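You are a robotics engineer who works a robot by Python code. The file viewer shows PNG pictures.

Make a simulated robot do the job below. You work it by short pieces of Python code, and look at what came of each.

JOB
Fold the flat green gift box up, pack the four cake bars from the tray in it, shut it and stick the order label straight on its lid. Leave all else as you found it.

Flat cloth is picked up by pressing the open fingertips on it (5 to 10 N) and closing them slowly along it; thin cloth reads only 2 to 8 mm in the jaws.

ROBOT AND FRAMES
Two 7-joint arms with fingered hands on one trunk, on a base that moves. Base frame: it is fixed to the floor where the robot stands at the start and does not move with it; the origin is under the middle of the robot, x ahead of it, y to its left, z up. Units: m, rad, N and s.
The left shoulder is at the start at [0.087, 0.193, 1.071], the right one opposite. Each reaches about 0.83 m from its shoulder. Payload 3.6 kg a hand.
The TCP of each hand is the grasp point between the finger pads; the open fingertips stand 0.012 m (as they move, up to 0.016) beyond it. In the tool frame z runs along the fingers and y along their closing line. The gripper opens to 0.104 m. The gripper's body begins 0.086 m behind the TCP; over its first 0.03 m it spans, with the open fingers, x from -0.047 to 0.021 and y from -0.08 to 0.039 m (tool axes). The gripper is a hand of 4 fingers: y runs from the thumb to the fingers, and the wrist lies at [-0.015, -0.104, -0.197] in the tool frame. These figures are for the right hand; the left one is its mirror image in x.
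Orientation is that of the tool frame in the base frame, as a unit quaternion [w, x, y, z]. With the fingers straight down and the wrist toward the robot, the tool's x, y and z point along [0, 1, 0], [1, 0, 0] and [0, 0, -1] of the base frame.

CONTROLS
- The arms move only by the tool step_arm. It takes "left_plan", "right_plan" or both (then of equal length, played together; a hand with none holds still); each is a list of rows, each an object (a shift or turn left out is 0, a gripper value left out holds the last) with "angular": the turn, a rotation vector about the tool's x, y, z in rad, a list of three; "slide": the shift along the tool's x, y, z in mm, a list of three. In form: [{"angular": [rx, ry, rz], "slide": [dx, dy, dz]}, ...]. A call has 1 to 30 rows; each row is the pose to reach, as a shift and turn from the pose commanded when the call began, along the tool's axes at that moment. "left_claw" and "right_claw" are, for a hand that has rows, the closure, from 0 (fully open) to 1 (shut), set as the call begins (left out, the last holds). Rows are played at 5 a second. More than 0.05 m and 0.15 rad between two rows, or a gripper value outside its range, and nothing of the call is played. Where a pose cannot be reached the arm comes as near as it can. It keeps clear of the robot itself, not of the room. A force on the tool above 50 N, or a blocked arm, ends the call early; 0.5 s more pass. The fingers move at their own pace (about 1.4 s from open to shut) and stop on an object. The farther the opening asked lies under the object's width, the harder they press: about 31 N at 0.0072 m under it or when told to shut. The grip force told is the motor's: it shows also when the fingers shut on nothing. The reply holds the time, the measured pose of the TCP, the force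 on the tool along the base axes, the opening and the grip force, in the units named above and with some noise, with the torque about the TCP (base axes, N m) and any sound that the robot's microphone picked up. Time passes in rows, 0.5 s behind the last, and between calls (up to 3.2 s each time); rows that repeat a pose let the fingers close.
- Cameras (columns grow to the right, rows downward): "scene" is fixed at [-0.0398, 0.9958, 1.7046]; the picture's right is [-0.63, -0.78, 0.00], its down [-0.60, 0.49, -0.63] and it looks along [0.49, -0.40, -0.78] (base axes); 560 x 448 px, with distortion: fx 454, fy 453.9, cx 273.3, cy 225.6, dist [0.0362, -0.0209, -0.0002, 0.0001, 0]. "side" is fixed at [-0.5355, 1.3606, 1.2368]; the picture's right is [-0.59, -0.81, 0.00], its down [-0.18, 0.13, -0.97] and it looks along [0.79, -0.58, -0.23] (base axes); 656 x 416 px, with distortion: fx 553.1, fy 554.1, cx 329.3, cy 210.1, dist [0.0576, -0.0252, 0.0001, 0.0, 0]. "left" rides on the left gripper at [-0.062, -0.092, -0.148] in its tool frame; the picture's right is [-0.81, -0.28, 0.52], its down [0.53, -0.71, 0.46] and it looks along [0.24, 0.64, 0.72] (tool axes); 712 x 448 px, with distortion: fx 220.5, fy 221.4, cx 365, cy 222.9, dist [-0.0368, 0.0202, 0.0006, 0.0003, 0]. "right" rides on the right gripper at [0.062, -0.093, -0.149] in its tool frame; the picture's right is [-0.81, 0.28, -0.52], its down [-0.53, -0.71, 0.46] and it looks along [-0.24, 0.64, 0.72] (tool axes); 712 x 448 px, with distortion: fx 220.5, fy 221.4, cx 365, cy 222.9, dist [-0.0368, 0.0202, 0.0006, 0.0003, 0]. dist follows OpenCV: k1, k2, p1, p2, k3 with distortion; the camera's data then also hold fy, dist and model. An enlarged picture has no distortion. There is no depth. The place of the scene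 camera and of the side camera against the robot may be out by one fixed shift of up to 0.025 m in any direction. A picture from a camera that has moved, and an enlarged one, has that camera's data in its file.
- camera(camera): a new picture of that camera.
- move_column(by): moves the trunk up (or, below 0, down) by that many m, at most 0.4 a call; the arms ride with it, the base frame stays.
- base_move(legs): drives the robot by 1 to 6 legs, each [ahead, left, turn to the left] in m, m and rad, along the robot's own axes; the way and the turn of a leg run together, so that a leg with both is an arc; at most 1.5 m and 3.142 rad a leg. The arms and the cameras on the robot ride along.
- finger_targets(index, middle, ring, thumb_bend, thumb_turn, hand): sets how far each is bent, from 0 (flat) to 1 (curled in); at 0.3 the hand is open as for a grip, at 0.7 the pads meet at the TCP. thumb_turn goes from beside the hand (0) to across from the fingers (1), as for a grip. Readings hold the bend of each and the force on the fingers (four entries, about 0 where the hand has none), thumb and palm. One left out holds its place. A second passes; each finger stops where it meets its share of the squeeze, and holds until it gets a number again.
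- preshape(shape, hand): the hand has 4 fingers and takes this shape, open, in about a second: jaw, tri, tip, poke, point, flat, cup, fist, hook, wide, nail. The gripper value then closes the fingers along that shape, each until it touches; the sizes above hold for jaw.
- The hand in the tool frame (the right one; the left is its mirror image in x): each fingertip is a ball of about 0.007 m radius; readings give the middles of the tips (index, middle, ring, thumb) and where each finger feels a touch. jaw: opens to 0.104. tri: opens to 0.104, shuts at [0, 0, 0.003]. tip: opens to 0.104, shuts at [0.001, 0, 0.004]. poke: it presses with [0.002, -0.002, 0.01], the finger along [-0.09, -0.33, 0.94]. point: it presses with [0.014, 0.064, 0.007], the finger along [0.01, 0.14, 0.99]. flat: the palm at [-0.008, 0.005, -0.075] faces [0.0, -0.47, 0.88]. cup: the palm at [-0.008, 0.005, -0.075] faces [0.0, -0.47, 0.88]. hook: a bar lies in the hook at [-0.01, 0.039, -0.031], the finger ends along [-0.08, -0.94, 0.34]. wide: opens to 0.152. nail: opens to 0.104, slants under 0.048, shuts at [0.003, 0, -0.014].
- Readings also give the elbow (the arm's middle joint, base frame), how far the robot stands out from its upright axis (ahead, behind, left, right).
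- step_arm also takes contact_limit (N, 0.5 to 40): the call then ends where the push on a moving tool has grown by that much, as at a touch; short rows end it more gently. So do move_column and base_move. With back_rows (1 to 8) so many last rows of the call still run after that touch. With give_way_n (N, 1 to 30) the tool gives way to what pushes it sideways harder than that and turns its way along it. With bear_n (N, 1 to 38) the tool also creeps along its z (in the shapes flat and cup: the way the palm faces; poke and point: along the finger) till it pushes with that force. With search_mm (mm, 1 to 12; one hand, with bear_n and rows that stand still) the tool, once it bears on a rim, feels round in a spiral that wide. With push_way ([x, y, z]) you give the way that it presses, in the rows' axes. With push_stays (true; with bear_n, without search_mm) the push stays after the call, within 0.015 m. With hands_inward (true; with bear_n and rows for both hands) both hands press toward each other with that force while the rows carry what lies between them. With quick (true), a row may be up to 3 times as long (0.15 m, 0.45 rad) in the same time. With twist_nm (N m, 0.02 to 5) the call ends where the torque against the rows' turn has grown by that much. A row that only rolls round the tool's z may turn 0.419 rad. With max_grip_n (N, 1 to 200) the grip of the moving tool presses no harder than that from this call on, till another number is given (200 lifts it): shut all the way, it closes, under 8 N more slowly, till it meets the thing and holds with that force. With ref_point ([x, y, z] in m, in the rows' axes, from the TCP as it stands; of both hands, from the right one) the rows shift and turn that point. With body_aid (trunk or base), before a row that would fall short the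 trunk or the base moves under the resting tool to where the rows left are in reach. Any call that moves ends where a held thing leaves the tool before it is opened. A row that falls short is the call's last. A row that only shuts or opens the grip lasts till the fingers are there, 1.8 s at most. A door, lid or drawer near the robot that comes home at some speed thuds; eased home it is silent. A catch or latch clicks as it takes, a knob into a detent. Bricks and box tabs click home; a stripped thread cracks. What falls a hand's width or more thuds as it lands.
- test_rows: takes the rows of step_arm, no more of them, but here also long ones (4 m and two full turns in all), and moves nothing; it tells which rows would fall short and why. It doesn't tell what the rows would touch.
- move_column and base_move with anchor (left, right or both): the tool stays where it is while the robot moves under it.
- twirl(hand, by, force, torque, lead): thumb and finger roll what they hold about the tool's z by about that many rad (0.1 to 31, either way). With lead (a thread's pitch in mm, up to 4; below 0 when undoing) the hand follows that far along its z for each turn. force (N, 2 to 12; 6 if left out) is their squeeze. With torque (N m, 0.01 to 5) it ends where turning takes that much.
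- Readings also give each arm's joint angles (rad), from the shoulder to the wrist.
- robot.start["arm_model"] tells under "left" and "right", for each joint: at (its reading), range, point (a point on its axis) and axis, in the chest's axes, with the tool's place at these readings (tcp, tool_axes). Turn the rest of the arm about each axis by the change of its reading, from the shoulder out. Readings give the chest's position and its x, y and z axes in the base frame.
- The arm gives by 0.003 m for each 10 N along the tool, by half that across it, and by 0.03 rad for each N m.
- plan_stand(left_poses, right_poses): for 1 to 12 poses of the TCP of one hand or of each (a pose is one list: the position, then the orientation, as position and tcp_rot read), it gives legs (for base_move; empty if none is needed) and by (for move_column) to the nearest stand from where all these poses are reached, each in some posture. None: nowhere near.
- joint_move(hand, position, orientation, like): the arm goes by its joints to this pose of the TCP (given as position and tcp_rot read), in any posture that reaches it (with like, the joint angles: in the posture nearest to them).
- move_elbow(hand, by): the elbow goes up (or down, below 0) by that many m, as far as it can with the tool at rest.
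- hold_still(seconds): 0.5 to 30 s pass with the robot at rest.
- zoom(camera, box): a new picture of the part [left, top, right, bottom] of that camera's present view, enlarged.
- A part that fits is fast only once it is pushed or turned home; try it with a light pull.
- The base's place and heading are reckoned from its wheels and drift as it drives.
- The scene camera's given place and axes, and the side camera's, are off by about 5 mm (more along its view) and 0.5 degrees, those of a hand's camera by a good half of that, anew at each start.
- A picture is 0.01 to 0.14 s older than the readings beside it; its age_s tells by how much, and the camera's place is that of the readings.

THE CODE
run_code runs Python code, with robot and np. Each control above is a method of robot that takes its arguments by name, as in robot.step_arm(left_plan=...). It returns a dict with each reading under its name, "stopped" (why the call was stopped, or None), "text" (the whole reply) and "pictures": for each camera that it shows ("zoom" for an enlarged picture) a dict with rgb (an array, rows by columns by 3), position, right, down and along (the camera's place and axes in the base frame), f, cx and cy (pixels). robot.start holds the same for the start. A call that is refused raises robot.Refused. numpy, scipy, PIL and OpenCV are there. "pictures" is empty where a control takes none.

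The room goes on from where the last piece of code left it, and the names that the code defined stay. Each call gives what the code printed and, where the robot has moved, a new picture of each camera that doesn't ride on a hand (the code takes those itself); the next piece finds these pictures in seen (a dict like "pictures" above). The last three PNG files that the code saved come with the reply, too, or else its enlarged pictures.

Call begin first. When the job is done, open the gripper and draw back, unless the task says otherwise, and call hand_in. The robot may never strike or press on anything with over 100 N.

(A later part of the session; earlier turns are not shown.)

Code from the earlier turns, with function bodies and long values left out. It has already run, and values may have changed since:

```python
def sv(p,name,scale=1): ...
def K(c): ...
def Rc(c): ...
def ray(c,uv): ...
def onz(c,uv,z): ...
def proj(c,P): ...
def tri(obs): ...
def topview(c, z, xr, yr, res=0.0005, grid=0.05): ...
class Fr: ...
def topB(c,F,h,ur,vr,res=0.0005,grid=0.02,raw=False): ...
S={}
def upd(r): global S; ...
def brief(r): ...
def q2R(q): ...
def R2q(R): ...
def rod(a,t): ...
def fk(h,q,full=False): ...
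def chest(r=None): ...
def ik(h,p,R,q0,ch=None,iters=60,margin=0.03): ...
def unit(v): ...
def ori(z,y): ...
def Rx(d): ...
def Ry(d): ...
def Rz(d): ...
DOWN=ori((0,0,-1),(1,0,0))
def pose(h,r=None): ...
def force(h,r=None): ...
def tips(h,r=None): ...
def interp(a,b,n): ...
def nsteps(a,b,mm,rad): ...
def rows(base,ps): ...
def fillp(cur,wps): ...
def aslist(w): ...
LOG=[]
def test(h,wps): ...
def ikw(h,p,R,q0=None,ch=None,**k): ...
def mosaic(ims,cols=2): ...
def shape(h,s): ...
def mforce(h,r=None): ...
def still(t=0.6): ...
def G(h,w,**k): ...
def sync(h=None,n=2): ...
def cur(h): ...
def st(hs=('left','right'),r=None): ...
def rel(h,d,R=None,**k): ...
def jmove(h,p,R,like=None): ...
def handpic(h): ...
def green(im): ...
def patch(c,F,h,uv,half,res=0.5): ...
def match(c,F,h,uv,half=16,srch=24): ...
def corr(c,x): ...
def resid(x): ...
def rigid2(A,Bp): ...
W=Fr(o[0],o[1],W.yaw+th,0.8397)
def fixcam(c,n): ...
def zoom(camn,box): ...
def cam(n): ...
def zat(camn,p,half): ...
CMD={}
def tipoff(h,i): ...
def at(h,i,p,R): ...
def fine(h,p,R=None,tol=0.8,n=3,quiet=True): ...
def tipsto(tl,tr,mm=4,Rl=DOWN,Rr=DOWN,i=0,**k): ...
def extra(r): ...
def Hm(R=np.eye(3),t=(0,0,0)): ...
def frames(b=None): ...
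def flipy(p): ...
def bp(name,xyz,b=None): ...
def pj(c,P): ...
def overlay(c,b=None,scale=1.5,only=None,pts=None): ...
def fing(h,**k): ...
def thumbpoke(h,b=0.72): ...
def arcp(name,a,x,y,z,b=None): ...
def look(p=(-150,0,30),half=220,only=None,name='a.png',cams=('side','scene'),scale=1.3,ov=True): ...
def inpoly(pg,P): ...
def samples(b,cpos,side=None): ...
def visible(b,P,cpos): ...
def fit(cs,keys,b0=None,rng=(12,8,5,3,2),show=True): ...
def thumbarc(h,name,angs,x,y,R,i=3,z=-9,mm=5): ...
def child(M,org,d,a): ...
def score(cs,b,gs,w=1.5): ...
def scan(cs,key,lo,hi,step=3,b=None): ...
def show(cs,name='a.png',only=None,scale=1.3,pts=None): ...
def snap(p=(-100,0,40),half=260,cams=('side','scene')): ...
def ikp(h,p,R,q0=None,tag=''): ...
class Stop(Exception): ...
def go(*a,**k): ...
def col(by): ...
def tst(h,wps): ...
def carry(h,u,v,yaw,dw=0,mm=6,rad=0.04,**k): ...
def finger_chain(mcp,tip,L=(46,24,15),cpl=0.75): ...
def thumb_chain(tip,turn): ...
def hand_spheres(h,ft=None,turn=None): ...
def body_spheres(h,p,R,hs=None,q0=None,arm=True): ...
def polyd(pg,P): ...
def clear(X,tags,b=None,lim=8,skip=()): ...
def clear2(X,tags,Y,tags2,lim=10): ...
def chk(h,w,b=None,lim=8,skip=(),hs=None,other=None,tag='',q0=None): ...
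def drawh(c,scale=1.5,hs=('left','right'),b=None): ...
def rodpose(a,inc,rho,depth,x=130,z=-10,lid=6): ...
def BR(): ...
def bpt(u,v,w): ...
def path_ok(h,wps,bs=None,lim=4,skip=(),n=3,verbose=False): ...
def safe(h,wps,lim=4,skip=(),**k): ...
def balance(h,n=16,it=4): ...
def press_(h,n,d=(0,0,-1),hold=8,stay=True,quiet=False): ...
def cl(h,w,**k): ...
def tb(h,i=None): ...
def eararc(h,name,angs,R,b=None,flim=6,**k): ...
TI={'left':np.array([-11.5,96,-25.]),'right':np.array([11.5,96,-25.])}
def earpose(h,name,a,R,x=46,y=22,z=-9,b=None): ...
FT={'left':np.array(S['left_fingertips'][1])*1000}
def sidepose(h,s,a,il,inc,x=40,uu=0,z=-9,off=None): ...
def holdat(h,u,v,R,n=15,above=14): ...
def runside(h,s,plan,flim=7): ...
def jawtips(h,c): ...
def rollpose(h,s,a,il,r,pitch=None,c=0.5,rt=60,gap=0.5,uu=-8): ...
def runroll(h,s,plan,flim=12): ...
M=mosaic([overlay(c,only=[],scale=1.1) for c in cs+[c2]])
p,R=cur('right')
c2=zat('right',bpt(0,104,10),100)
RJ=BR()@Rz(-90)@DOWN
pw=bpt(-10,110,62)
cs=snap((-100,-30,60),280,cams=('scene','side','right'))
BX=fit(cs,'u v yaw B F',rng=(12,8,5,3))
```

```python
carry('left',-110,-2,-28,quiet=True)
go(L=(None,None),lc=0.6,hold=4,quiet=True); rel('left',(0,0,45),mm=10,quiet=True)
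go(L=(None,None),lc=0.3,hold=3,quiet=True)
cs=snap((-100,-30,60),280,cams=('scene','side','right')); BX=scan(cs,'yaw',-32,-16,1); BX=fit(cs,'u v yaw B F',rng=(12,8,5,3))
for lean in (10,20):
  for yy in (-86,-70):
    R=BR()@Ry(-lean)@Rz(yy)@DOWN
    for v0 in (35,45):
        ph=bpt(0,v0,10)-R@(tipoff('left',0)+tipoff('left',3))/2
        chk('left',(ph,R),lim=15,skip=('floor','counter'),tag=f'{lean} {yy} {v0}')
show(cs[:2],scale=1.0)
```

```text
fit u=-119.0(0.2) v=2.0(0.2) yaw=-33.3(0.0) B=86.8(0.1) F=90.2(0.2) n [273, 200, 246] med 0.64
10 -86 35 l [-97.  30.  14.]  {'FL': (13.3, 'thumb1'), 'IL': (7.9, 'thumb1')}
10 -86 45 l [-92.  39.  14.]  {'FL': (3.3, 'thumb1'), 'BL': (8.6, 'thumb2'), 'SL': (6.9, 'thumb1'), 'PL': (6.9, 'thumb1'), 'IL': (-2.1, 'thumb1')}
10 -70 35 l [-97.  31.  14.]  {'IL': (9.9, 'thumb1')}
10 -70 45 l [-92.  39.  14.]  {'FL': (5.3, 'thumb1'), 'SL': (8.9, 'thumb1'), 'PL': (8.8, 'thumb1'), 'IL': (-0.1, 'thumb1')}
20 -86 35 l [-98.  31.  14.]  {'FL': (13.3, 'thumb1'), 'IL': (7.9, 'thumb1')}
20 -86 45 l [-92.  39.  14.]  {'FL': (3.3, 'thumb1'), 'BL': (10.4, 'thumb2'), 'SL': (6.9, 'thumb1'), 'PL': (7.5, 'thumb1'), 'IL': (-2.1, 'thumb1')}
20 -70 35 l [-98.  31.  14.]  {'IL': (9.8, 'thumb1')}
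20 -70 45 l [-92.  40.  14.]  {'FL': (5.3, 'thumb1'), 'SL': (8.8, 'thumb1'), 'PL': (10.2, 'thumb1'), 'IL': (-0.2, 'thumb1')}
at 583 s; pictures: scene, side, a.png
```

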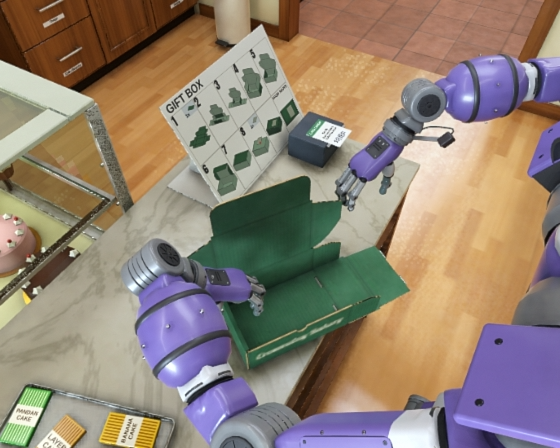

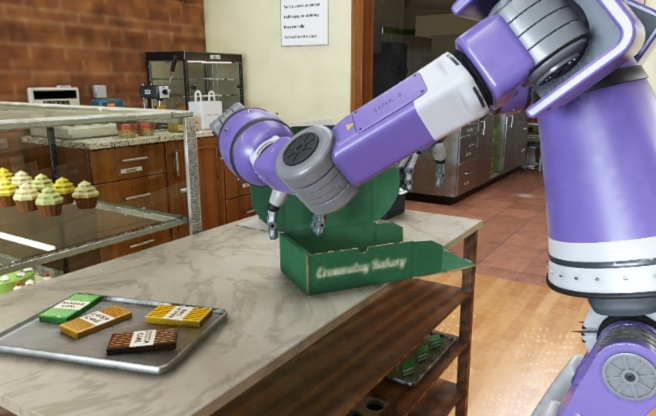

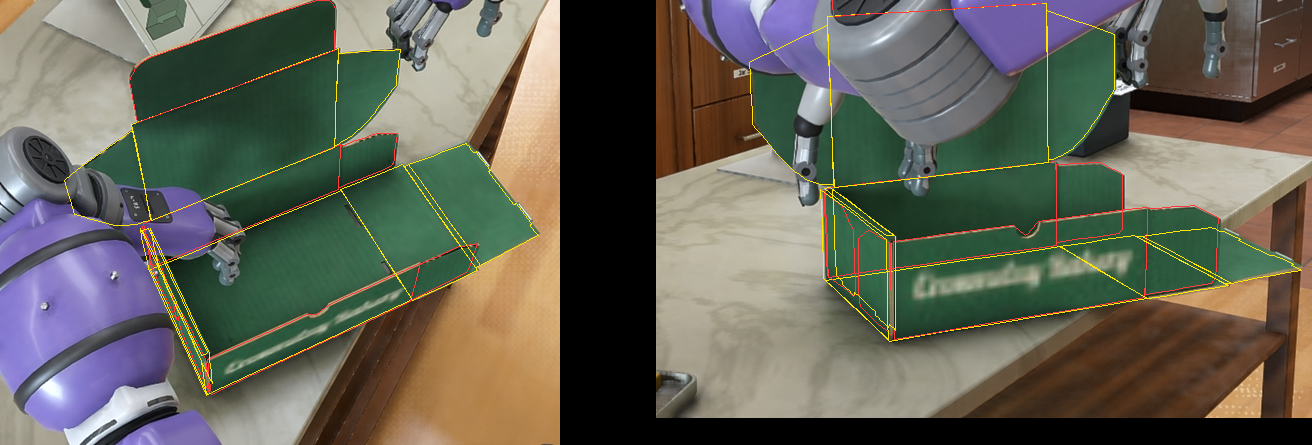

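```python
col(0.03)
RHL=BR()@Ry(-12)@Rz(-72)@DOWN
ph=bpt(0,37,10)-RHL@(tipoff('left',0)+tipoff('left',3))/2
safe('left',[(ph+[0,0,100],RHL),(ph+[0,0,25],RHL)],mm=12,quiet=True,lim=3)
holdat('left',0,37,RHL)
fing('right',index=0.05,middle=1,ring=1,thumb_bend=0.3); still(1); fing('right',thumb_turn=0.9,thumb_bend=0.9); still(1); print(S['right_fingertips'])
TI['right']=np.array(S['right_fingertips'][0])*1000
BX.update(DR=0,BR=0,FR=0)
RB=BR()@Rz(78)@Ry(10)@DOWN; RFr=BR()@Rz(97)@Ry(10)@DOWN
for a in (0,30,60,90,122):
    w,bb=earpose('right','BR',a,RB,x=48,y=15); q=chk('right',w,bb,lim=8,tag='BR'+str(a))
for a in (0,30,60,90,122):
    w,bb=earpose('right','FR',a,RFr,b=dict(BX,BR=88),x=48,y=15); q=chk('right',w,bb,lim=8,tag='FR'+str(a)); print(q.round(2))
```

```text
chest [-542.   -1.  471.] travel [-0.529, 0.007]
hold [7.5, 0.0, 0.0, 0.0, 8.1, 0.0] [[-110.2, -9.5, 11.1], [-94.5, -14.9, 14.0], [-82.0, 68.5, 12.5]]
[[13.7, -4.7, 11.1], [29.8, -0.7, 14.0], [44.3, 3.7, 21.7], [-5.6, 75.8, 12.5]]
[[0.0088, 0.0738, -0.0043], [-0.0103, -0.0129, -0.0512], [-0.024, -0.0189, -0.0525], [0.0141, 0.021, -0.0135]]
BR0 r [-181. -235.   26.]  {'BR': (-7.0, 'index1')}
BR30 r [-201. -220.   27.]  {'BR': (-1.7, 'index2')}
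BR60 r [-211. -197.   29.]  {'BR': (-1.2, 'index2')}
BR90 r [-209. -171.   29.]  {'BR': (-0.7, 'index2')}
BR122 r [-192. -150.   29.]  {'BR': (-0.3, 'index2'), 'DR': (6.0, 'palm')}
FR0 r [-301. -153.   27.]  {'FR': (-2.8, 'index1')}
[ 0.26  1.03 -0.84  2.26  0.77 -1.   -0.13]
FR30 r [-279. -166.   27.]  {'FR': (-0.8, 'index2'), 'SR': (7.9, 'index3')}
[ 0.31  1.04 -0.82  2.2   0.86 -0.99 -0.2 ]
FR60 r [-254. -167.   26.]  {'FR': (-0.7, 'index2'), 'SR': (7.9, 'index3')}
[ 0.38  0.99 -0.83  2.13  0.92 -1.01 -0.25]
FR90 r [-232. -154.   26.]  {'FR': (-0.7, 'index2'), 'SR': (7.8, 'index3')}
[ 0.45  0.92 -0.85  2.06  0.93 -1.06 -0.26]
FR122 r [-218. -131.   26.]  {'floor': (7.8, 'index3'), 'FR': (-0.8, 'index2')}
[ 0.51  0.84 -0.88  2.02  0.9  -1.1  -0.24]
at 605 s; pictures: scene, side
```

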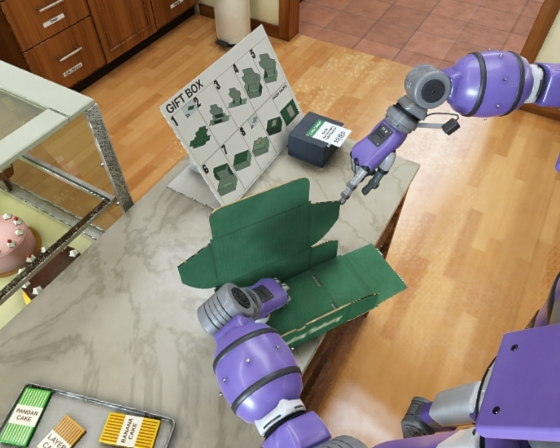

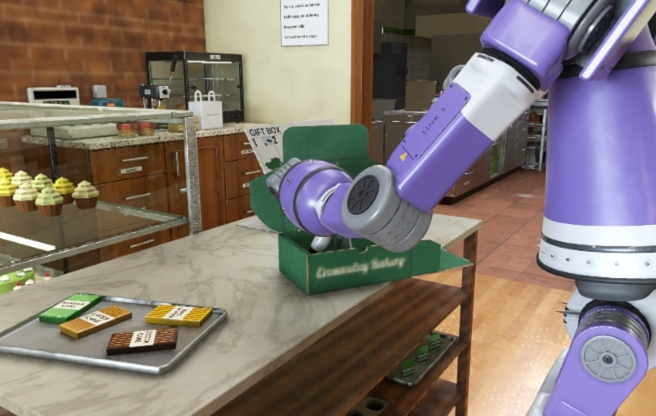

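```python
still(0.6); print(S['right_fingertips'],S['right_bend']); TI['right']=np.array(S['right_fingertips'][0])*1000
RB=BR()@Rz(78)@Ry(-4)@DOWN
for a in (0,60,122):
    w,bb=earpose('right','BR',a,RB,x=48,y=16); q=chk('right',w,bb,lim=8,tag='BR'+str(a))
w0=earpose('right','BR',0,RB,x=48,y=16,z=-28)[0]
safe('right',[(w0[0]+BR()@[0,-70,90],RB),(w0[0]+BR()@[0,-50,10],RB),w0],mm=15,rad=0.08,hold=1,lim=3,quiet=True); fine('right',*w0)
eararc('right','BR',(12,25,40,60,80,100,112,120),RB,x=48,y=16,flim=5)
cs=snap((-140,-100,50),170,cams=('scene','right')); b=scan(cs,'BR',100,135); b=fit(cs,'B BR',b,rng=(8,5,3)); M=mosaic([overlay(c,b,scale=1.1) for c in cs]); sv(M,'a.png')
```

```text
[[0.0121, 0.0752, -0.0061], [-0.0099, -0.0093, -0.0567], [-0.0243, -0.0155, -0.0568], [0.0136, 0.0243, -0.0162]] [0.19, 0.99, 0.96, 0.93, 0.91]
BR0 r [-179. -238.    7.]  {'BR': (-6.5, 'index1')}
BR60 r [-210. -200.   10.]  {'BR': (0.5, 'index3')}
BR122 r [-191. -153.   10.]  {'BR': (0.5, 'index3')}
12 [  81.5 -138.7   38.1] err [1.5 0.4 0.6] [ 0.7 -0.1 -0.1] [0.6, 0.0, 0.0, 0.1, 0.1, 0.0] 6.3 8.1
25 [  73.3 -140.2   39.5] err [ 0.3 -1.4  0.2] [ 1.7 -0.9  0.2] [1.6, 0.1, 0.0, 0.0, 0.0, 0.0] 6.6 8.3
40 [  60.9 -136.7   41.7] err [-0.7 -0.9  0.1] [ 1.3 -1.9 -0.2] [2.2, 0.0, 0.1, 0.0, 0.0, 0.1] 6.7 8.1
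60 [  44.6 -124.3   40.3] err [-0.2  1.4 -0.4] [ 0.  -1.9  0.1] [1.4, 0.0, 0.0, 0.1, 0.0, 0.0] 6.6 8.0
80 [  33.9 -110.7   39.3] err [-1.4  0.3 -1.8] [-0.4 -0.7 -0.3] [1.0, 0.0, 0.0, 0.0, 0.0, 0.1] 6.5 8.1
100 [ 33.9 -93.9  42.5] err [ 1.  -1.   1.2] [-0.9 -0.6 -0.5] [1.1, 0.0, 0.0, 0.0, 0.0, 0.1] 6.4 8.0
112 [ 32.3 -81.6  40.5] err [ 0.5  0.3 -0.7] [-1.  -1.  -0.1] [1.0, 0.0, 0.0, 0.0, 0.0, 0.1] 6.3 8.1
120 [ 34.  -74.4  41. ] err [ 0.8  0.7 -0.1] [-1.  -0.6 -0.1] [1.1, 0.0, 0.1, 0.0, 0.1, 0.0] 6.5 8.0
fit B=89.4(0.2) BR=141.3(0.4) n [52, 86] med 1.21
at 621 s; pictures: scene, side, a.png
```

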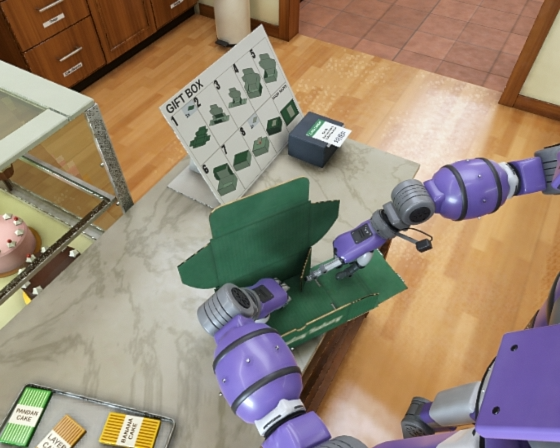

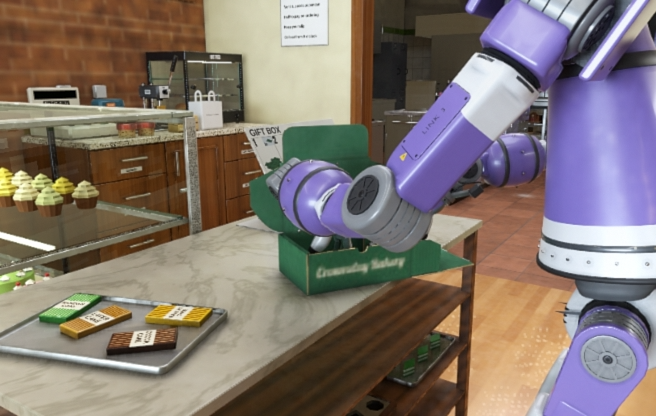

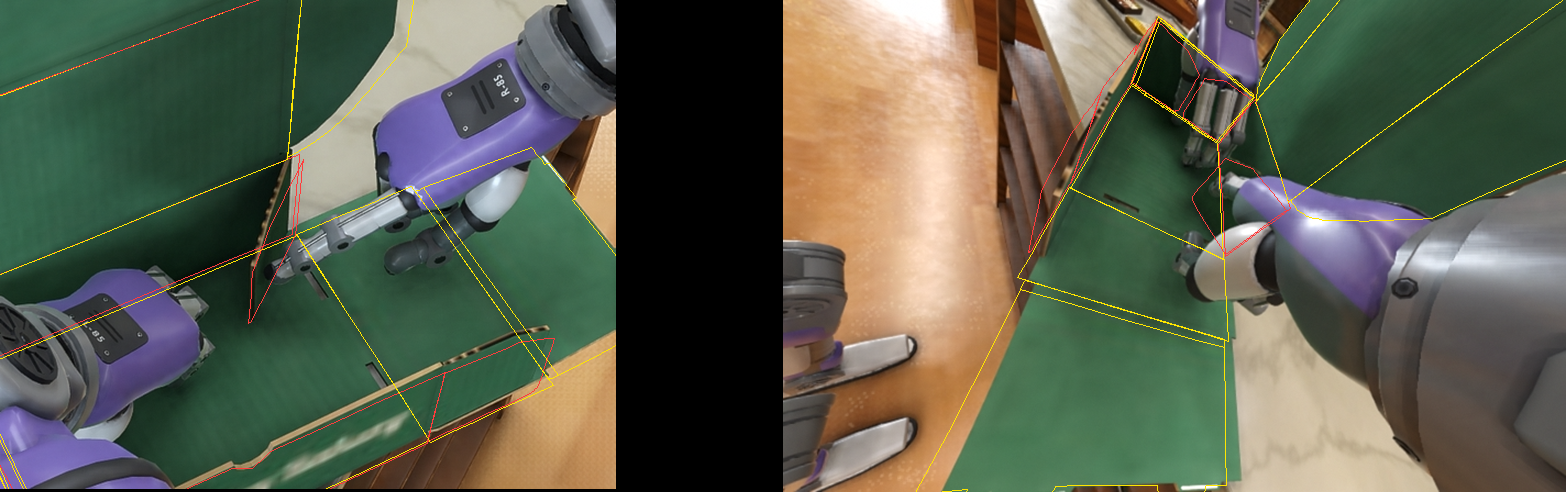

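```python
p,R=pose('right')
cl('right',[(p+BR()@[-8,-25,0],R),(p+BR()@[-12,-55,3],R)],mm=6)
cl('right',(p+BR()@[-30,-120,40],R),mm=12); print(S['right_fingertips'],S['right_bend'])
cs=snap((-140,-80,50),200,cams=('scene','right','left')); BX=scan(cs,'yaw',-36,-28,0.5); BX=scan(cs,'BR',85,125); BX=fit(cs,'u v yaw B F BR FR',rng=(8,5,3)); show(cs[:2],scale=1.1)
```

```text
[[0.0101, 0.0976, -0.0271], [-0.0097, -0.0066, -0.0565], [-0.0253, -0.0089, -0.062], [0.0133, 0.0266, -0.0226]] [0.0, 1.0, 1.0, 0.94, 0.9]
fit u=-117.7(0.3) v=1.2(0.2) yaw=-31.9(0.1) B=88.4(0.1) F=87.9(0.2) BR=95.1(0.4) FR=-0.6(0.3) n [151, 157, 180] med 0.81
at 626 s; pictures: scene, side, a.png
```

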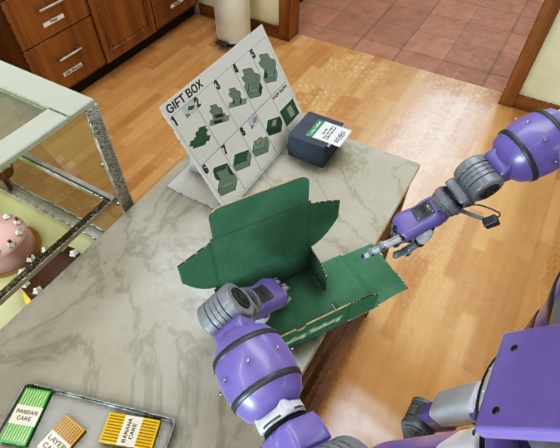

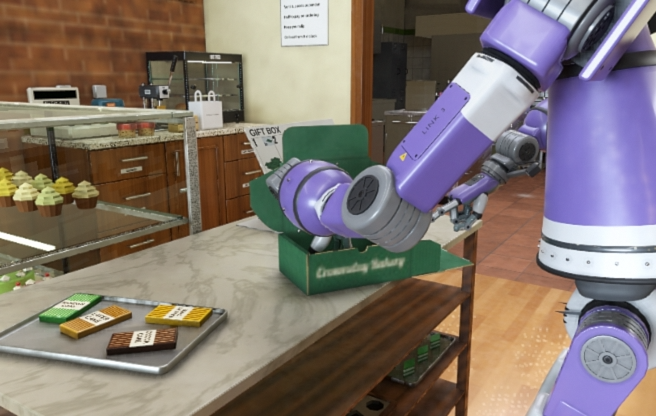

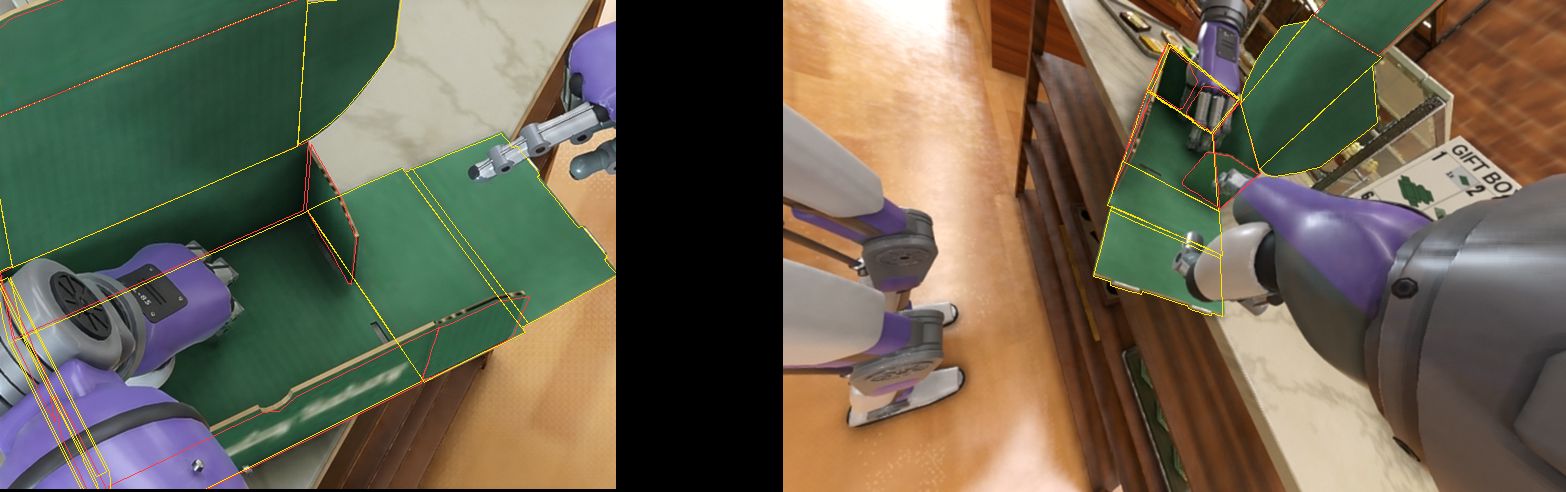

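```python
BX.update(F=90,FR=0)
TI['right']=np.array([10.5,97,-26.])
RFr=BR()@Rz(97)@Ry(10)@DOWN
w0=earpose('right','FR',0,RFr,x=48,y=15,z=-27)[0]
safe('right',[(w0[0]+BR()@[15,-70,45],RFr),(w0[0]+BR()@[0,-50,0],RFr),w0],mm=12,rad=0.06,hold=1,lim=3,quiet=True); fine('right',*w0)
eararc('right','FR',(12,25,40,60,80,100,112,123),RFr,x=47,y=16,flim=5)
cs=snap((-200,-70,50),170,cams=('scene','right')); b=scan(cs,'FR',100,140); b=fit(cs,'F FR',b,rng=(8,5,3))
p,R=pose('right')
cl('right',[(p+BR()@[3,-25,0],R),(p+BR()@[3,-50,3],R)],mm=6)
cl('right',(p+BR()@[25,-120,50],R),mm=12)
cs=snap((-160,-80,50),200,cams=('scene','right')); BX=scan(cs,'FR',70,125); BX=fit(cs,'u v yaw B F BR FR',rng=(8,5,3)); show(cs[:2],scale=1.1)
```

```text
12 [ -77.6 -155.2   21.6] err [-1.9  2.  -0. ] [-0.7  0.2  0.1] [0.5, 0.0, 0.1, 0.1, 0.0, 0.1] 6.6 7.9
25 [ -66.5 -154.4   21.7] err [-1.6 -2.2 -1.8] [-1.2  0.4  0. ] [1.1, 0.1, 0.0, 0.1, 0.0, 0.0] 6.7 7.8
40 [ -53.9 -148.    22.4] err [0.7 1.5 0.9] [-2.3  0.4 -0.1] [1.6, 0.0, 0.0, 0.1, 0.1, 0.0] 6.6 7.7
60 [ -39.1 -140.9   22.8] err [-0.2 -1.6  0.4] [-1.3 -0.1 -0. ] [1.1, 0.0, 0.1, 0.0, 0.1, 0.1] 6.6 7.9
80 [ -31.8 -125.3   22.5] err [-1.4  0.3 -0.2] [-1.2 -0.6  0.1] [0.7, 0.0, 0.0, 0.0, 0.1, 0.1] 6.5 7.9
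100 [ -23.6 -107.8   21.7] err [ 3.1 -1.1 -1. ] [-0.7 -0.9 -0. ] [0.9, 0.0, 0.0, 0.0, 0.1, 0.1] 6.6 8.0
112 [-28.2 -98.2  22.8] err [-1.1  1.   1.2] [-0.1 -0.7 -0.1] [0.8, 0.0, 0.0, 0.1, 0.1, 0.0] 6.6 7.9
123 [-29.1 -88.7  21.2] err [ 0.1  1.  -1.3] [-0.3 -0.5 -0. ] [0.8, 0.0, 0.1, 0.0, 0.0, 0.1] 6.4 8.0
fit F=91.0(0.1) FR=128.9(1.2) n [126, 140] med 0.65
fit u=-116.6(0.2) v=1.8(0.2) yaw=-32.0(0.1) B=87.7(0.1) F=91.5(0.2) BR=94.1(0.4) FR=82.6(0.6) n [159, 182] med 0.54
at 646 s; pictures: scene, side, a.png
```

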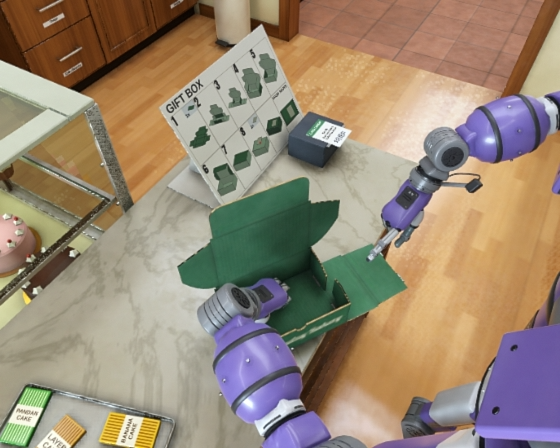

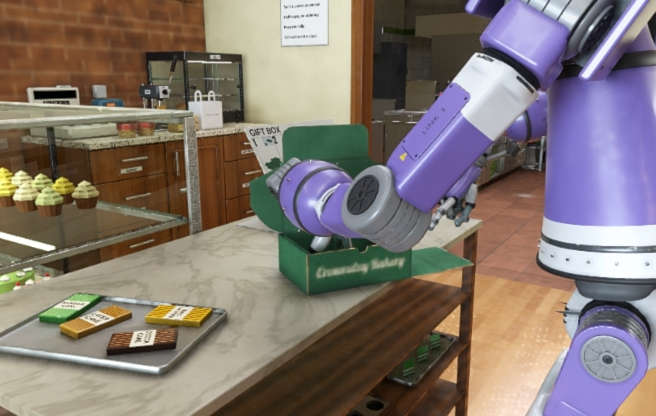

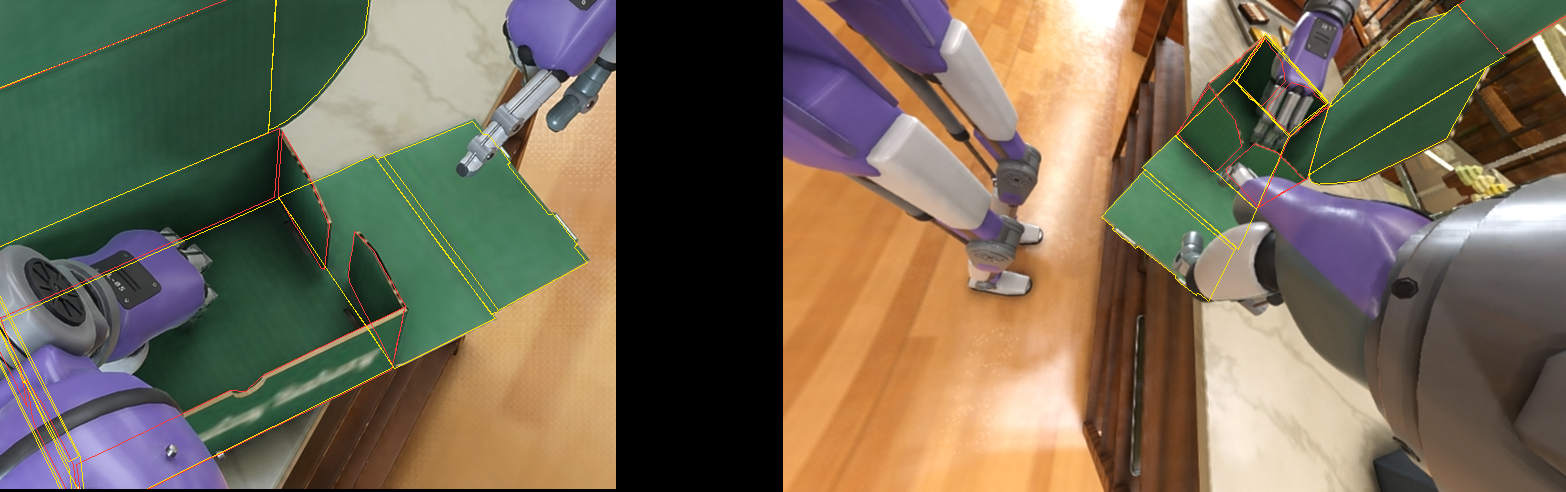

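```python
w0=earpose('right','FR',82,RFr,x=47,y=20,z=-25)[0]
safe('right',[w0],mm=12,hold=1,lim=3,quiet=True)
eararc('right','FR',(95,110,122,132),RFr,x=46,y=20,flim=5); still(1)
p,R=pose('right')
cl('right',[(p+BR()@[8,-25,0],R),(p+BR()@[8,-58,3],R)],mm=6)
cl('right',(p+BR()@[25,-130,50],R),mm=12)
cs=snap((-160,-80,50),200,cams=('scene','right')); BX=scan(cs,'FR',70,125); BX=fit(cs,'u v yaw B F BR FR',rng=(8,5,3))
RS=BR()@Rz(90)@Ry(-22)@DOWN
safe('right',[(bpt(-40,-400,70),RS)],mm=15,rad=0.08,quiet=True)
shape('right','flat'); still(1.5); print(S['right_fingertips']); FT['right']=np.array(S['right_fingertips'][1])*1000
planA=[(0,0,18,38,-25,-26),(8,12,18,40,-25,-9),(20,16,18,40,-25,-9),(35,18,18,40,-20,-9),(50,18,20,40,-12,-9),(65,18,24,40,-6,-9),(80,18,28,42,-3,-9),(89,25,32,44,-3,-9),(90,45,38,46,-3,-9),(90,65,45,48,-3,-9),(90,85,52,48,-3,-9),(90,100,58,48,-3,-9)]
q=None
for a in planA[:3]+planA[5::2]:
    w,bb=sidepose('right',-1,*a); q=chk('right',w,bb,lim=8,tag=str(a[:2]),q0=q)
print([clear(*body_spheres('left',*pose('left'))[:2],dict(BX,SR=90,IR=a),lim=20).get('IR') for a in (80,100,120,140)])
show(cs,scale=1.0)
```

```text
95 [ -26.  -108.8   30.3] err [ 0.4  0.7 -0.6] [-0.2 -0.7 -0.1] [0.5, 0.0, 0.1, 0.0, 0.1, 0.0] 6.7 7.9
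110 [-24.5 -97.7  32.2] err [-0.8 -1.6  1. ] [-0.3 -0.3 -0.2] [0.7, 0.1, 0.0, 0.0, 0.0, 0.1] 6.8 7.8
122 [-29.4 -83.9  29.8] err [-0.2  2.4 -2.2] [-0.3 -0.9  0.7] [1.0, 0.0, 0.1, 0.1, 0.0, 0.0] 6.6 7.9
132 [-30.1 -80.2  33.4] err [-0.4 -1.5  0.9] [-0.  -1.3 -0.7] [1.1, 0.0, 0.0, 0.1, 0.0, 0.0] 6.3 8.2
fit u=-116.2(0.2) v=2.6(0.3) yaw=-32.0(0.0) B=88.0(0.1) F=90.8(0.2) BR=93.4(0.4) FR=98.0(0.7) n [157, 190] med 0.54
[[0.0127, 0.0957, -0.0252], [-0.0109, 0.1066, -0.0191], [-0.0332, 0.098, -0.0238], [0.0394, 0.0571, -0.047]]
(0, 0) r [-319. -255.  -85.]  q5 {'IR': (-0.9, 'index2')}
(8, 12) r [-320. -256.  -42.]  q5 {'IR': (-2.6, 'index2')}
(20, 16) r [-317. -250.  -13.]  q5 {'IR': (0.5, 'middle3')}
(65, 18) r [-268. -208.   68.]  {'IR': (0.5, 'middle3')}
(89, 25) r [-237. -165.   95.]  {'IR': (0.5, 'middle3')}
(90, 65) r [-222. -141.  103.]  {'IR': (0.5, 'middle3')}
(90, 100) r [-216. -132.   99.]  {'IR': (0.5, 'middle3')}
[None, (14.8, 'middle1'), (14.0, 'middle1'), None]
at 665 s; pictures: scene, side, a.png
```

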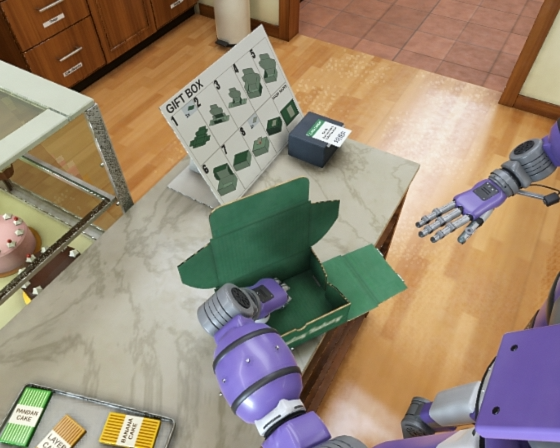

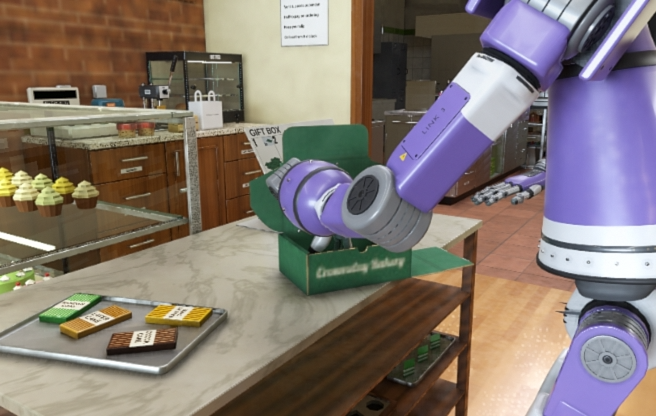

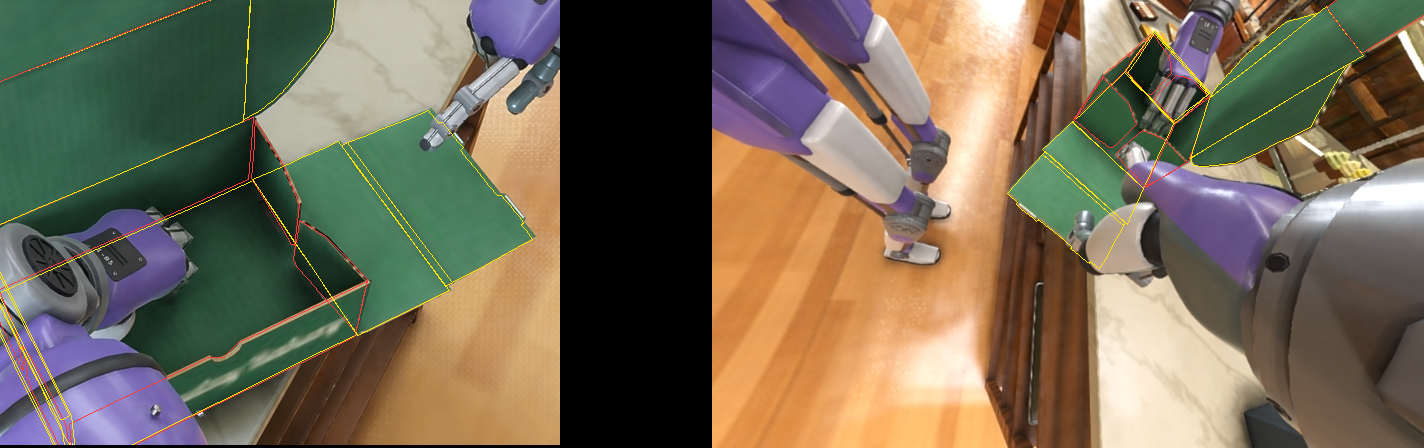

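```python
st('right')
w0=sidepose('right',-1,*planA[0])[0]
wp=[(w0[0]+BR()@[0,-75,30],w0[1]),(w0[0]+BR()@[0,-62,0],w0[1]),w0]
print(path_ok('right',wp,lim=0), tst('right',wp+[sidepose('right',-1,*a)[0] for a in planA[1:]]))
q=None
for w in wp+[sidepose('right',-1,*a)[0] for a in planA[1::2]]: q=ikp('right',*w,q)
```

```text
R p[-361.3 -314.    68.9] z[ 0.2   0.32 -0.93] y[0.49 0.79 0.37] F[-0.  -0.2  0. ] op 96.2 g 0.0 ff[0.0, 0.0, 0.1, 0.0, 0.0, 0.0] q[ 1.74  1.91 -2.55  1.96  2.88 -0.63 -2.31]
  near: {'IR': (-0.9, 'index2', 2)}
  test: right hand would fall short: row 1, 2, 3, 4, 5, 6, 7, 8, 9, 10 (row 1: joint 3, 5 at its end (1 is at the shoulder); short by 0.124 m and 0.035 rad; another posture of the arm reaches the last pose; with body_aid the robot looks for a place from which the rows are in reach)
False False
 [ 1.61  1.69 -2.54  1.93  2.83 -0.42 -2.23] err 0.102 marg 0.03 el/wr [[-550, -505, 445], [-391, -416, 160]]
 [-0.36  0.45  0.36  1.36  1.79 -1.28 -1.99] err 0.000 marg 0.73 el/wr [[-638, -336, 212], [-407, -423, 26]]
 [-0.31  0.36  0.29  1.47  1.67 -1.2  -1.87] err 0.000 marg 0.77 el/wr [[-630, -312, 196], [-374, -371, 26]]
 [-0.4   0.39  0.34  1.66  1.66 -1.2  -1.73] err 0.000 marg 0.76 el/wr [[-650, -320, 209], [-375, -372, 70]]
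 [-0.44  0.43  0.36  1.9   1.63 -1.17 -1.51] err 0.000 marg 0.61 el/wr [[-659, -331, 219], [-358, -355, 128]]
 [-0.37  0.6   0.21  2.12  1.44 -1.05 -1.08] err 0.000 marg 0.39 el/wr [[-628, -375, 233], [-316, -314, 192]]
 [-0.11  0.85 -0.13  2.24  1.16 -0.96 -0.56] err 0.000 marg 0.27 el/wr [[-552, -425, 258], [-276, -255, 234]]
 [ 0.4   0.96 -0.64  2.25  0.98 -1.12 -0.13] err 0.000 marg 0.26 el/wr [[-457, -440, 285], [-243, -203, 260]]
 [ 0.88  0.92 -1.13  2.17  0.99 -1.26  0.11] err 0.000 marg 0.34 el/wr [[-377, -427, 318], [-218, -162, 266]]
at 665 s; pictures: scene, side
```

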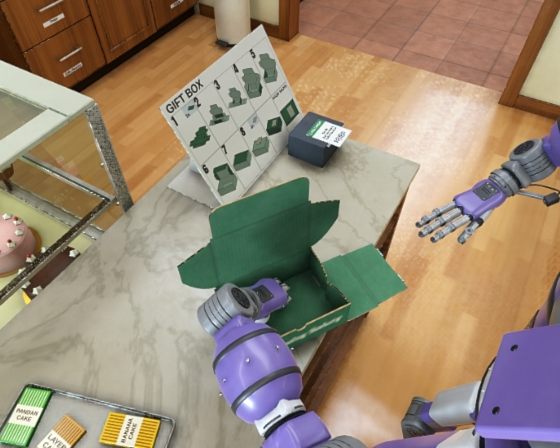

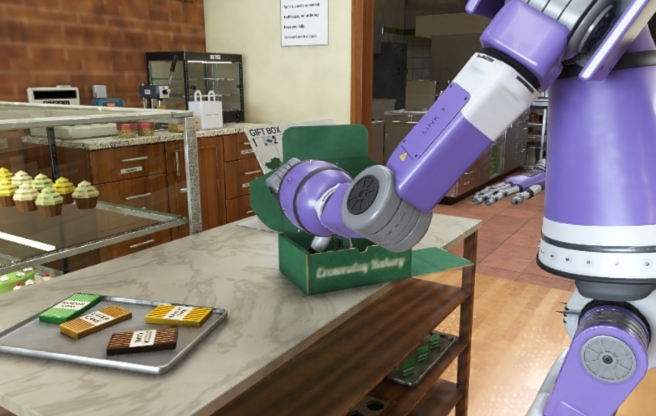

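```python
def elbow(h,by):
    r=upd(robot.move_elbow(hand=h,by=by)); print(extra(r),(W.l(S[h+'_elbow'])*1000).round()); st(h)
elbow('right',-0.2)
print(tst('right',wp+[sidepose('right',-1,*a)[0] for a in planA[1:]]))
```

```text
right hand out of reach, approached as far as the arm can: row 1 [-616. -494.  440.]
R p[-361.3 -314.    68.9] z[ 0.2   0.32 -0.93] y[0.49 0.79 0.37] F[0.8 0.6 0.1] op 96.2 g 0.1 ff[0.0, 0.0, 0.1, 0.1, 0.1, 0.0] q[ 1.74  1.91 -2.55  1.96  2.88 -0.63 -2.31]
  test: right hand would fall short: row 1, 2, 3, 4, 5, 6, 7, 8, 9, 10 (row 1: joint 3, 5 at its end (1 is at the shoulder); short by 0.124 m and 0.035 rad; another posture of the arm reaches the last pose; with body_aid the robot looks for a place from which the rows are in reach)
False
at 665 s; pictures: scene, side
```

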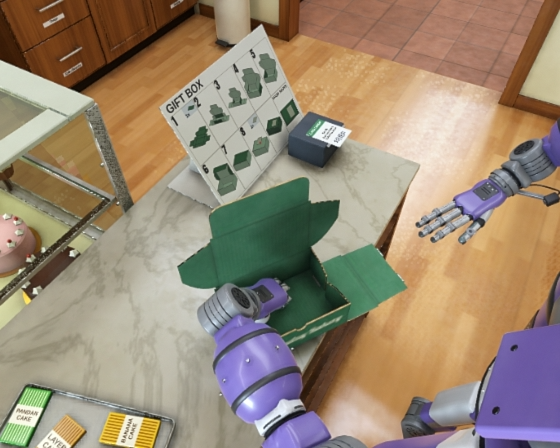

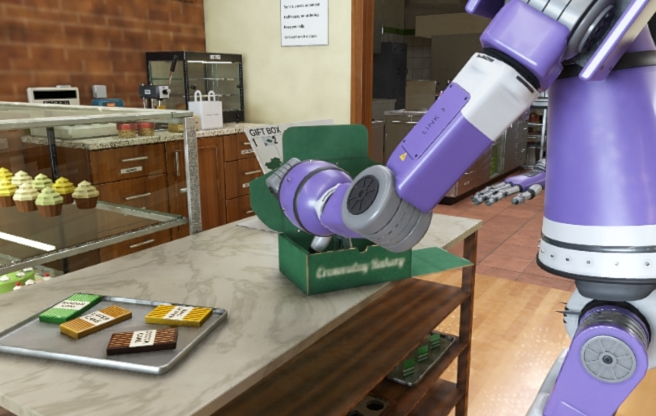

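```python
def jpath(h,q1,n=8):
    q0=np.array(S[h+'_joint angles']); c,C=chest(); hs=hand_spheres(h)
    for t in np.linspace(0,1,n+1):
        q=q0+(np.array(q1)-q0)*t; p,R,P,A=fk(h,q,True); pw=W.l(C@p+c)*1000; Rw=W.R.T@C@R
        X,tags,_=body_spheres(h,pw,Rw,hs,q); print(pw.round(),(W.l(C@P[3]+c)*1000).round(),clear(X,tags,lim=40))
Rn=Rz(55)@Ry(-15)@DOWN; pn=np.array([-340,-400,120.])
q1=ikp('right',pn,Rn,[-0.1,0.9,0,2.0,1.5,-1,-1.2]); jpath('right',q1)
```

```text
[-0.56  0.63  0.86  1.88  1.79 -1.49 -1.37] err 0.000 marg 0.51 el/wr [[-668, -393, 271], [-390, -497, 250]]
[-361. -315.   69.] [-615. -492.  441.] {}
[-321. -310.  101.] [-561. -505.  460.] {}
[-287. -271.  123.] [-510. -506.  451.] {}
[-263. -219.  139.] [-473. -499.  418.] {}
[-245. -179.  155.] [-461. -485.  371.] {}
[-230. -172.  167.] [-478. -468.  322.] {}
[-225. -209.  163.] [-522. -447.  282.] {}
[-253. -291.  142.] [-589. -422.  262.] {}
[-340. -400.  120.] [-668. -393.  271.] {}
at 665 s; pictures: none, as the robot has not moved
```

```python
pn=np.array([-380,-420,120.]); q1=ikp('right',pn,Rn,[-0.1,0.9,0,2.0,1.5,-1,-1.2])
jmove('right',pn,Rn,like=q1)
ok=tst('right',wp+[sidepose('right',-1,*a)[0] for a in planA[1:]]); print(ok)
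cs=snap((-160,-80,50),230,cams=('scene','side')); BX=fit(cs,'u v yaw B F BR FR',rng=(8,5,3)); show(cs,scale=1.0)
```

```text
[-0.63  0.58  0.96  1.84  1.83 -1.57 -1.47] err 0.000 marg 0.44 el/wr [[-689, -382, 278], [-430, -517, 250]]
stopped (left hand): the held thing left the tool; the commanded pose is now the measured one
R p[-292.9 -285.   117.2] z[ 0.14  0.31 -0.94] y[-0.1   0.95  0.3 ] F[-0.2 -0.5 -0. ] op 96.2 g 0.0 ff[0.1, 0.0, 0.1, 0.0, 0.0, 0.0] q[ 1.41  1.61 -1.94  1.93  2.56 -0.88 -2.15]
True
fit u=-117.8(0.2) v=1.6(0.2) yaw=-31.6(0.1) B=87.5(0.1) F=90.6(0.3) BR=95.0(0.3) FR=99.0(0.5) n [198, 111] med 0.34
at 669 s; pictures: scene, side, a.png
```

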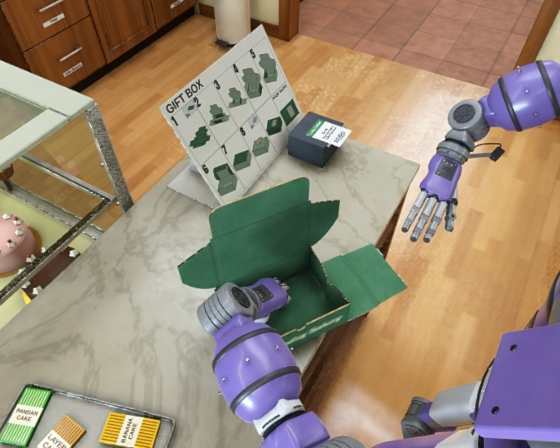

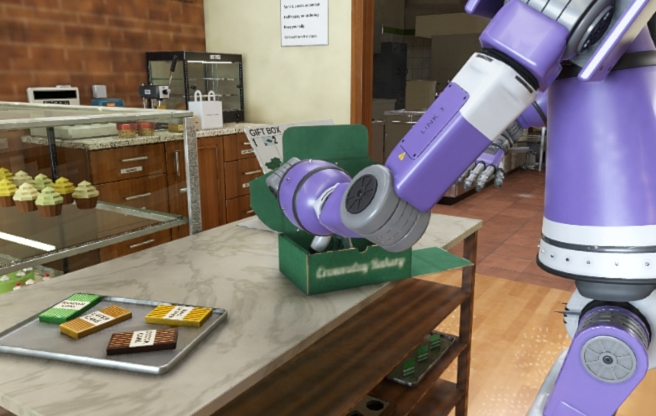

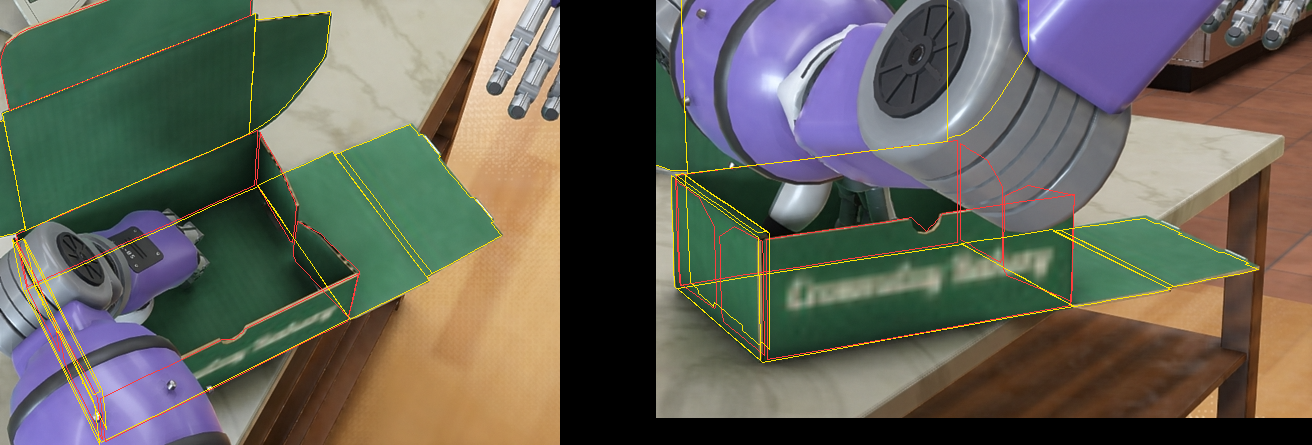

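```python
st('left')
elbow('right',-0.15); sync()
press_('left',15,hold=6,quiet=True); balance('left',15)
w0=sidepose('right',-1,*planA[0])[0]
wp=[(w0[0]+BR()@[0,-95,90],w0[1]),(w0[0]+BR()@[0,-65,0],w0[1]),w0]
print(path_ok('right',wp,lim=0),tst('right',wp+[sidepose('right',-1,*a)[0] for a in planA[1:]]))
```

```text
L p[-92.6  30.4  15.8] z[ 0.19 -0.07 -0.98] y[-0.25 -0.97  0.02] F[ 2.3  0.8 14.6] op 75.2 g 0.1 ff[6.8, 0.1, 0.1, 0.0, 9.4, 0.0] q[ 0.69  0.34 -0.67  1.36  1.18 -1.27 -1.43]
right hand out of reach, approached as far as the arm can: row 1 [-519. -510.  448.]
R p[-292.1 -284.   119.4] z[ 0.15  0.31 -0.94] y[-0.11  0.95  0.3 ] F[0.2 0.  0.5] op 96.2 g 0.1 ff[0.0, 0.0, 0.0, 0.0, 0.0, 0.0] q[ 1.61  1.62 -2.12  1.94  2.54 -0.89 -2.14]
hold [6.5, 0.0, 0.0, 0.0, 7.1, 0.0] [[-109.4, -11.7, 11.3], [-94.2, -16.3, 14.4], [-81.6, 72.0, 12.7]]
  near: {'IR': (-0.9, 'index2', 2)}
  test: right hand would fall short: row 1, 2, 3, 4, 5, 6, 7, 8, 10, 11, 12, 13, 14 (row 1: joint 3, 5 at its end (1 is at the shoulder); short by 0.078 m and 0.332 rad; another posture of the arm reaches the last pose; with body_aid the robot looks for a place from which the rows are in reach)
False False
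at 675 s; pictures: scene, side
```

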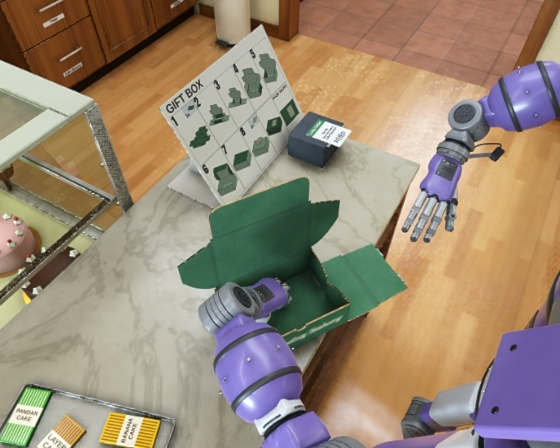

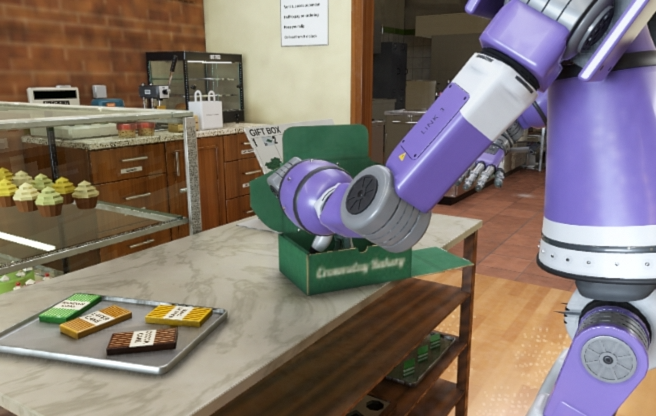

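```python
p,R=pose('left'); cl('left',(p+[0,0,10],R),mm=5)
pn=np.array([-380,-400,120.]); q1=ikp('right',pn,Rn,[-0.1,0.9,0,2.0,1.5,-1,-1.2]); jpath('right',q1,5)
jmove('right',pn,Rn,like=q1); sync()
press_('left',15,hold=8,quiet=True); balance('left',15)
print(path_ok('right',wp,lim=0),tst('right',wp+[sidepose('right',-1,*a)[0] for a in planA[1:]]))
```

```text
!! left off by 6.4 mm 0.009 rad
 [-0.63  0.54  0.95  1.92  1.81 -1.55 -1.43] err 0.000 marg 0.45 el/wr [[-695, -372, 274], [-430, -498, 250]]
[-293. -283.  117.] [-516. -507.  450.] {}
[-261. -219.  141.] [-455. -497.  423.] {}
[-243. -155.  163.] [-437. -474.  357.] {}
[-229. -155.  175.] [-479. -446.  286.] {}
[-251. -247.  150.] [-574. -413.  248.] {}
[-380. -400.  120.] [-695. -372.  274.] {}

R p[-378.8 -400.9  120.4] z[ 0.15  0.21 -0.97] y[0.55 0.79 0.26] F[-0.2 -0.   0.2] op 96.2 g 0.0 ff[0.1, 0.0, 0.1, 0.1, 0.0, 0.0] q[-0.63  0.54  0.94  1.92  1.81 -1.55 -1.44]
hold [9.0, 0.1, 0.0, 0.1, 6.0, 0.0] [[-110.3, -11.4, 12.0], [-95.1, -16.1, 15.0], [-82.3, 72.2, 13.4]]
  near: {'IR': (-0.9, 'index2', 2)}
False True
at 687 s; pictures: scene, side
```

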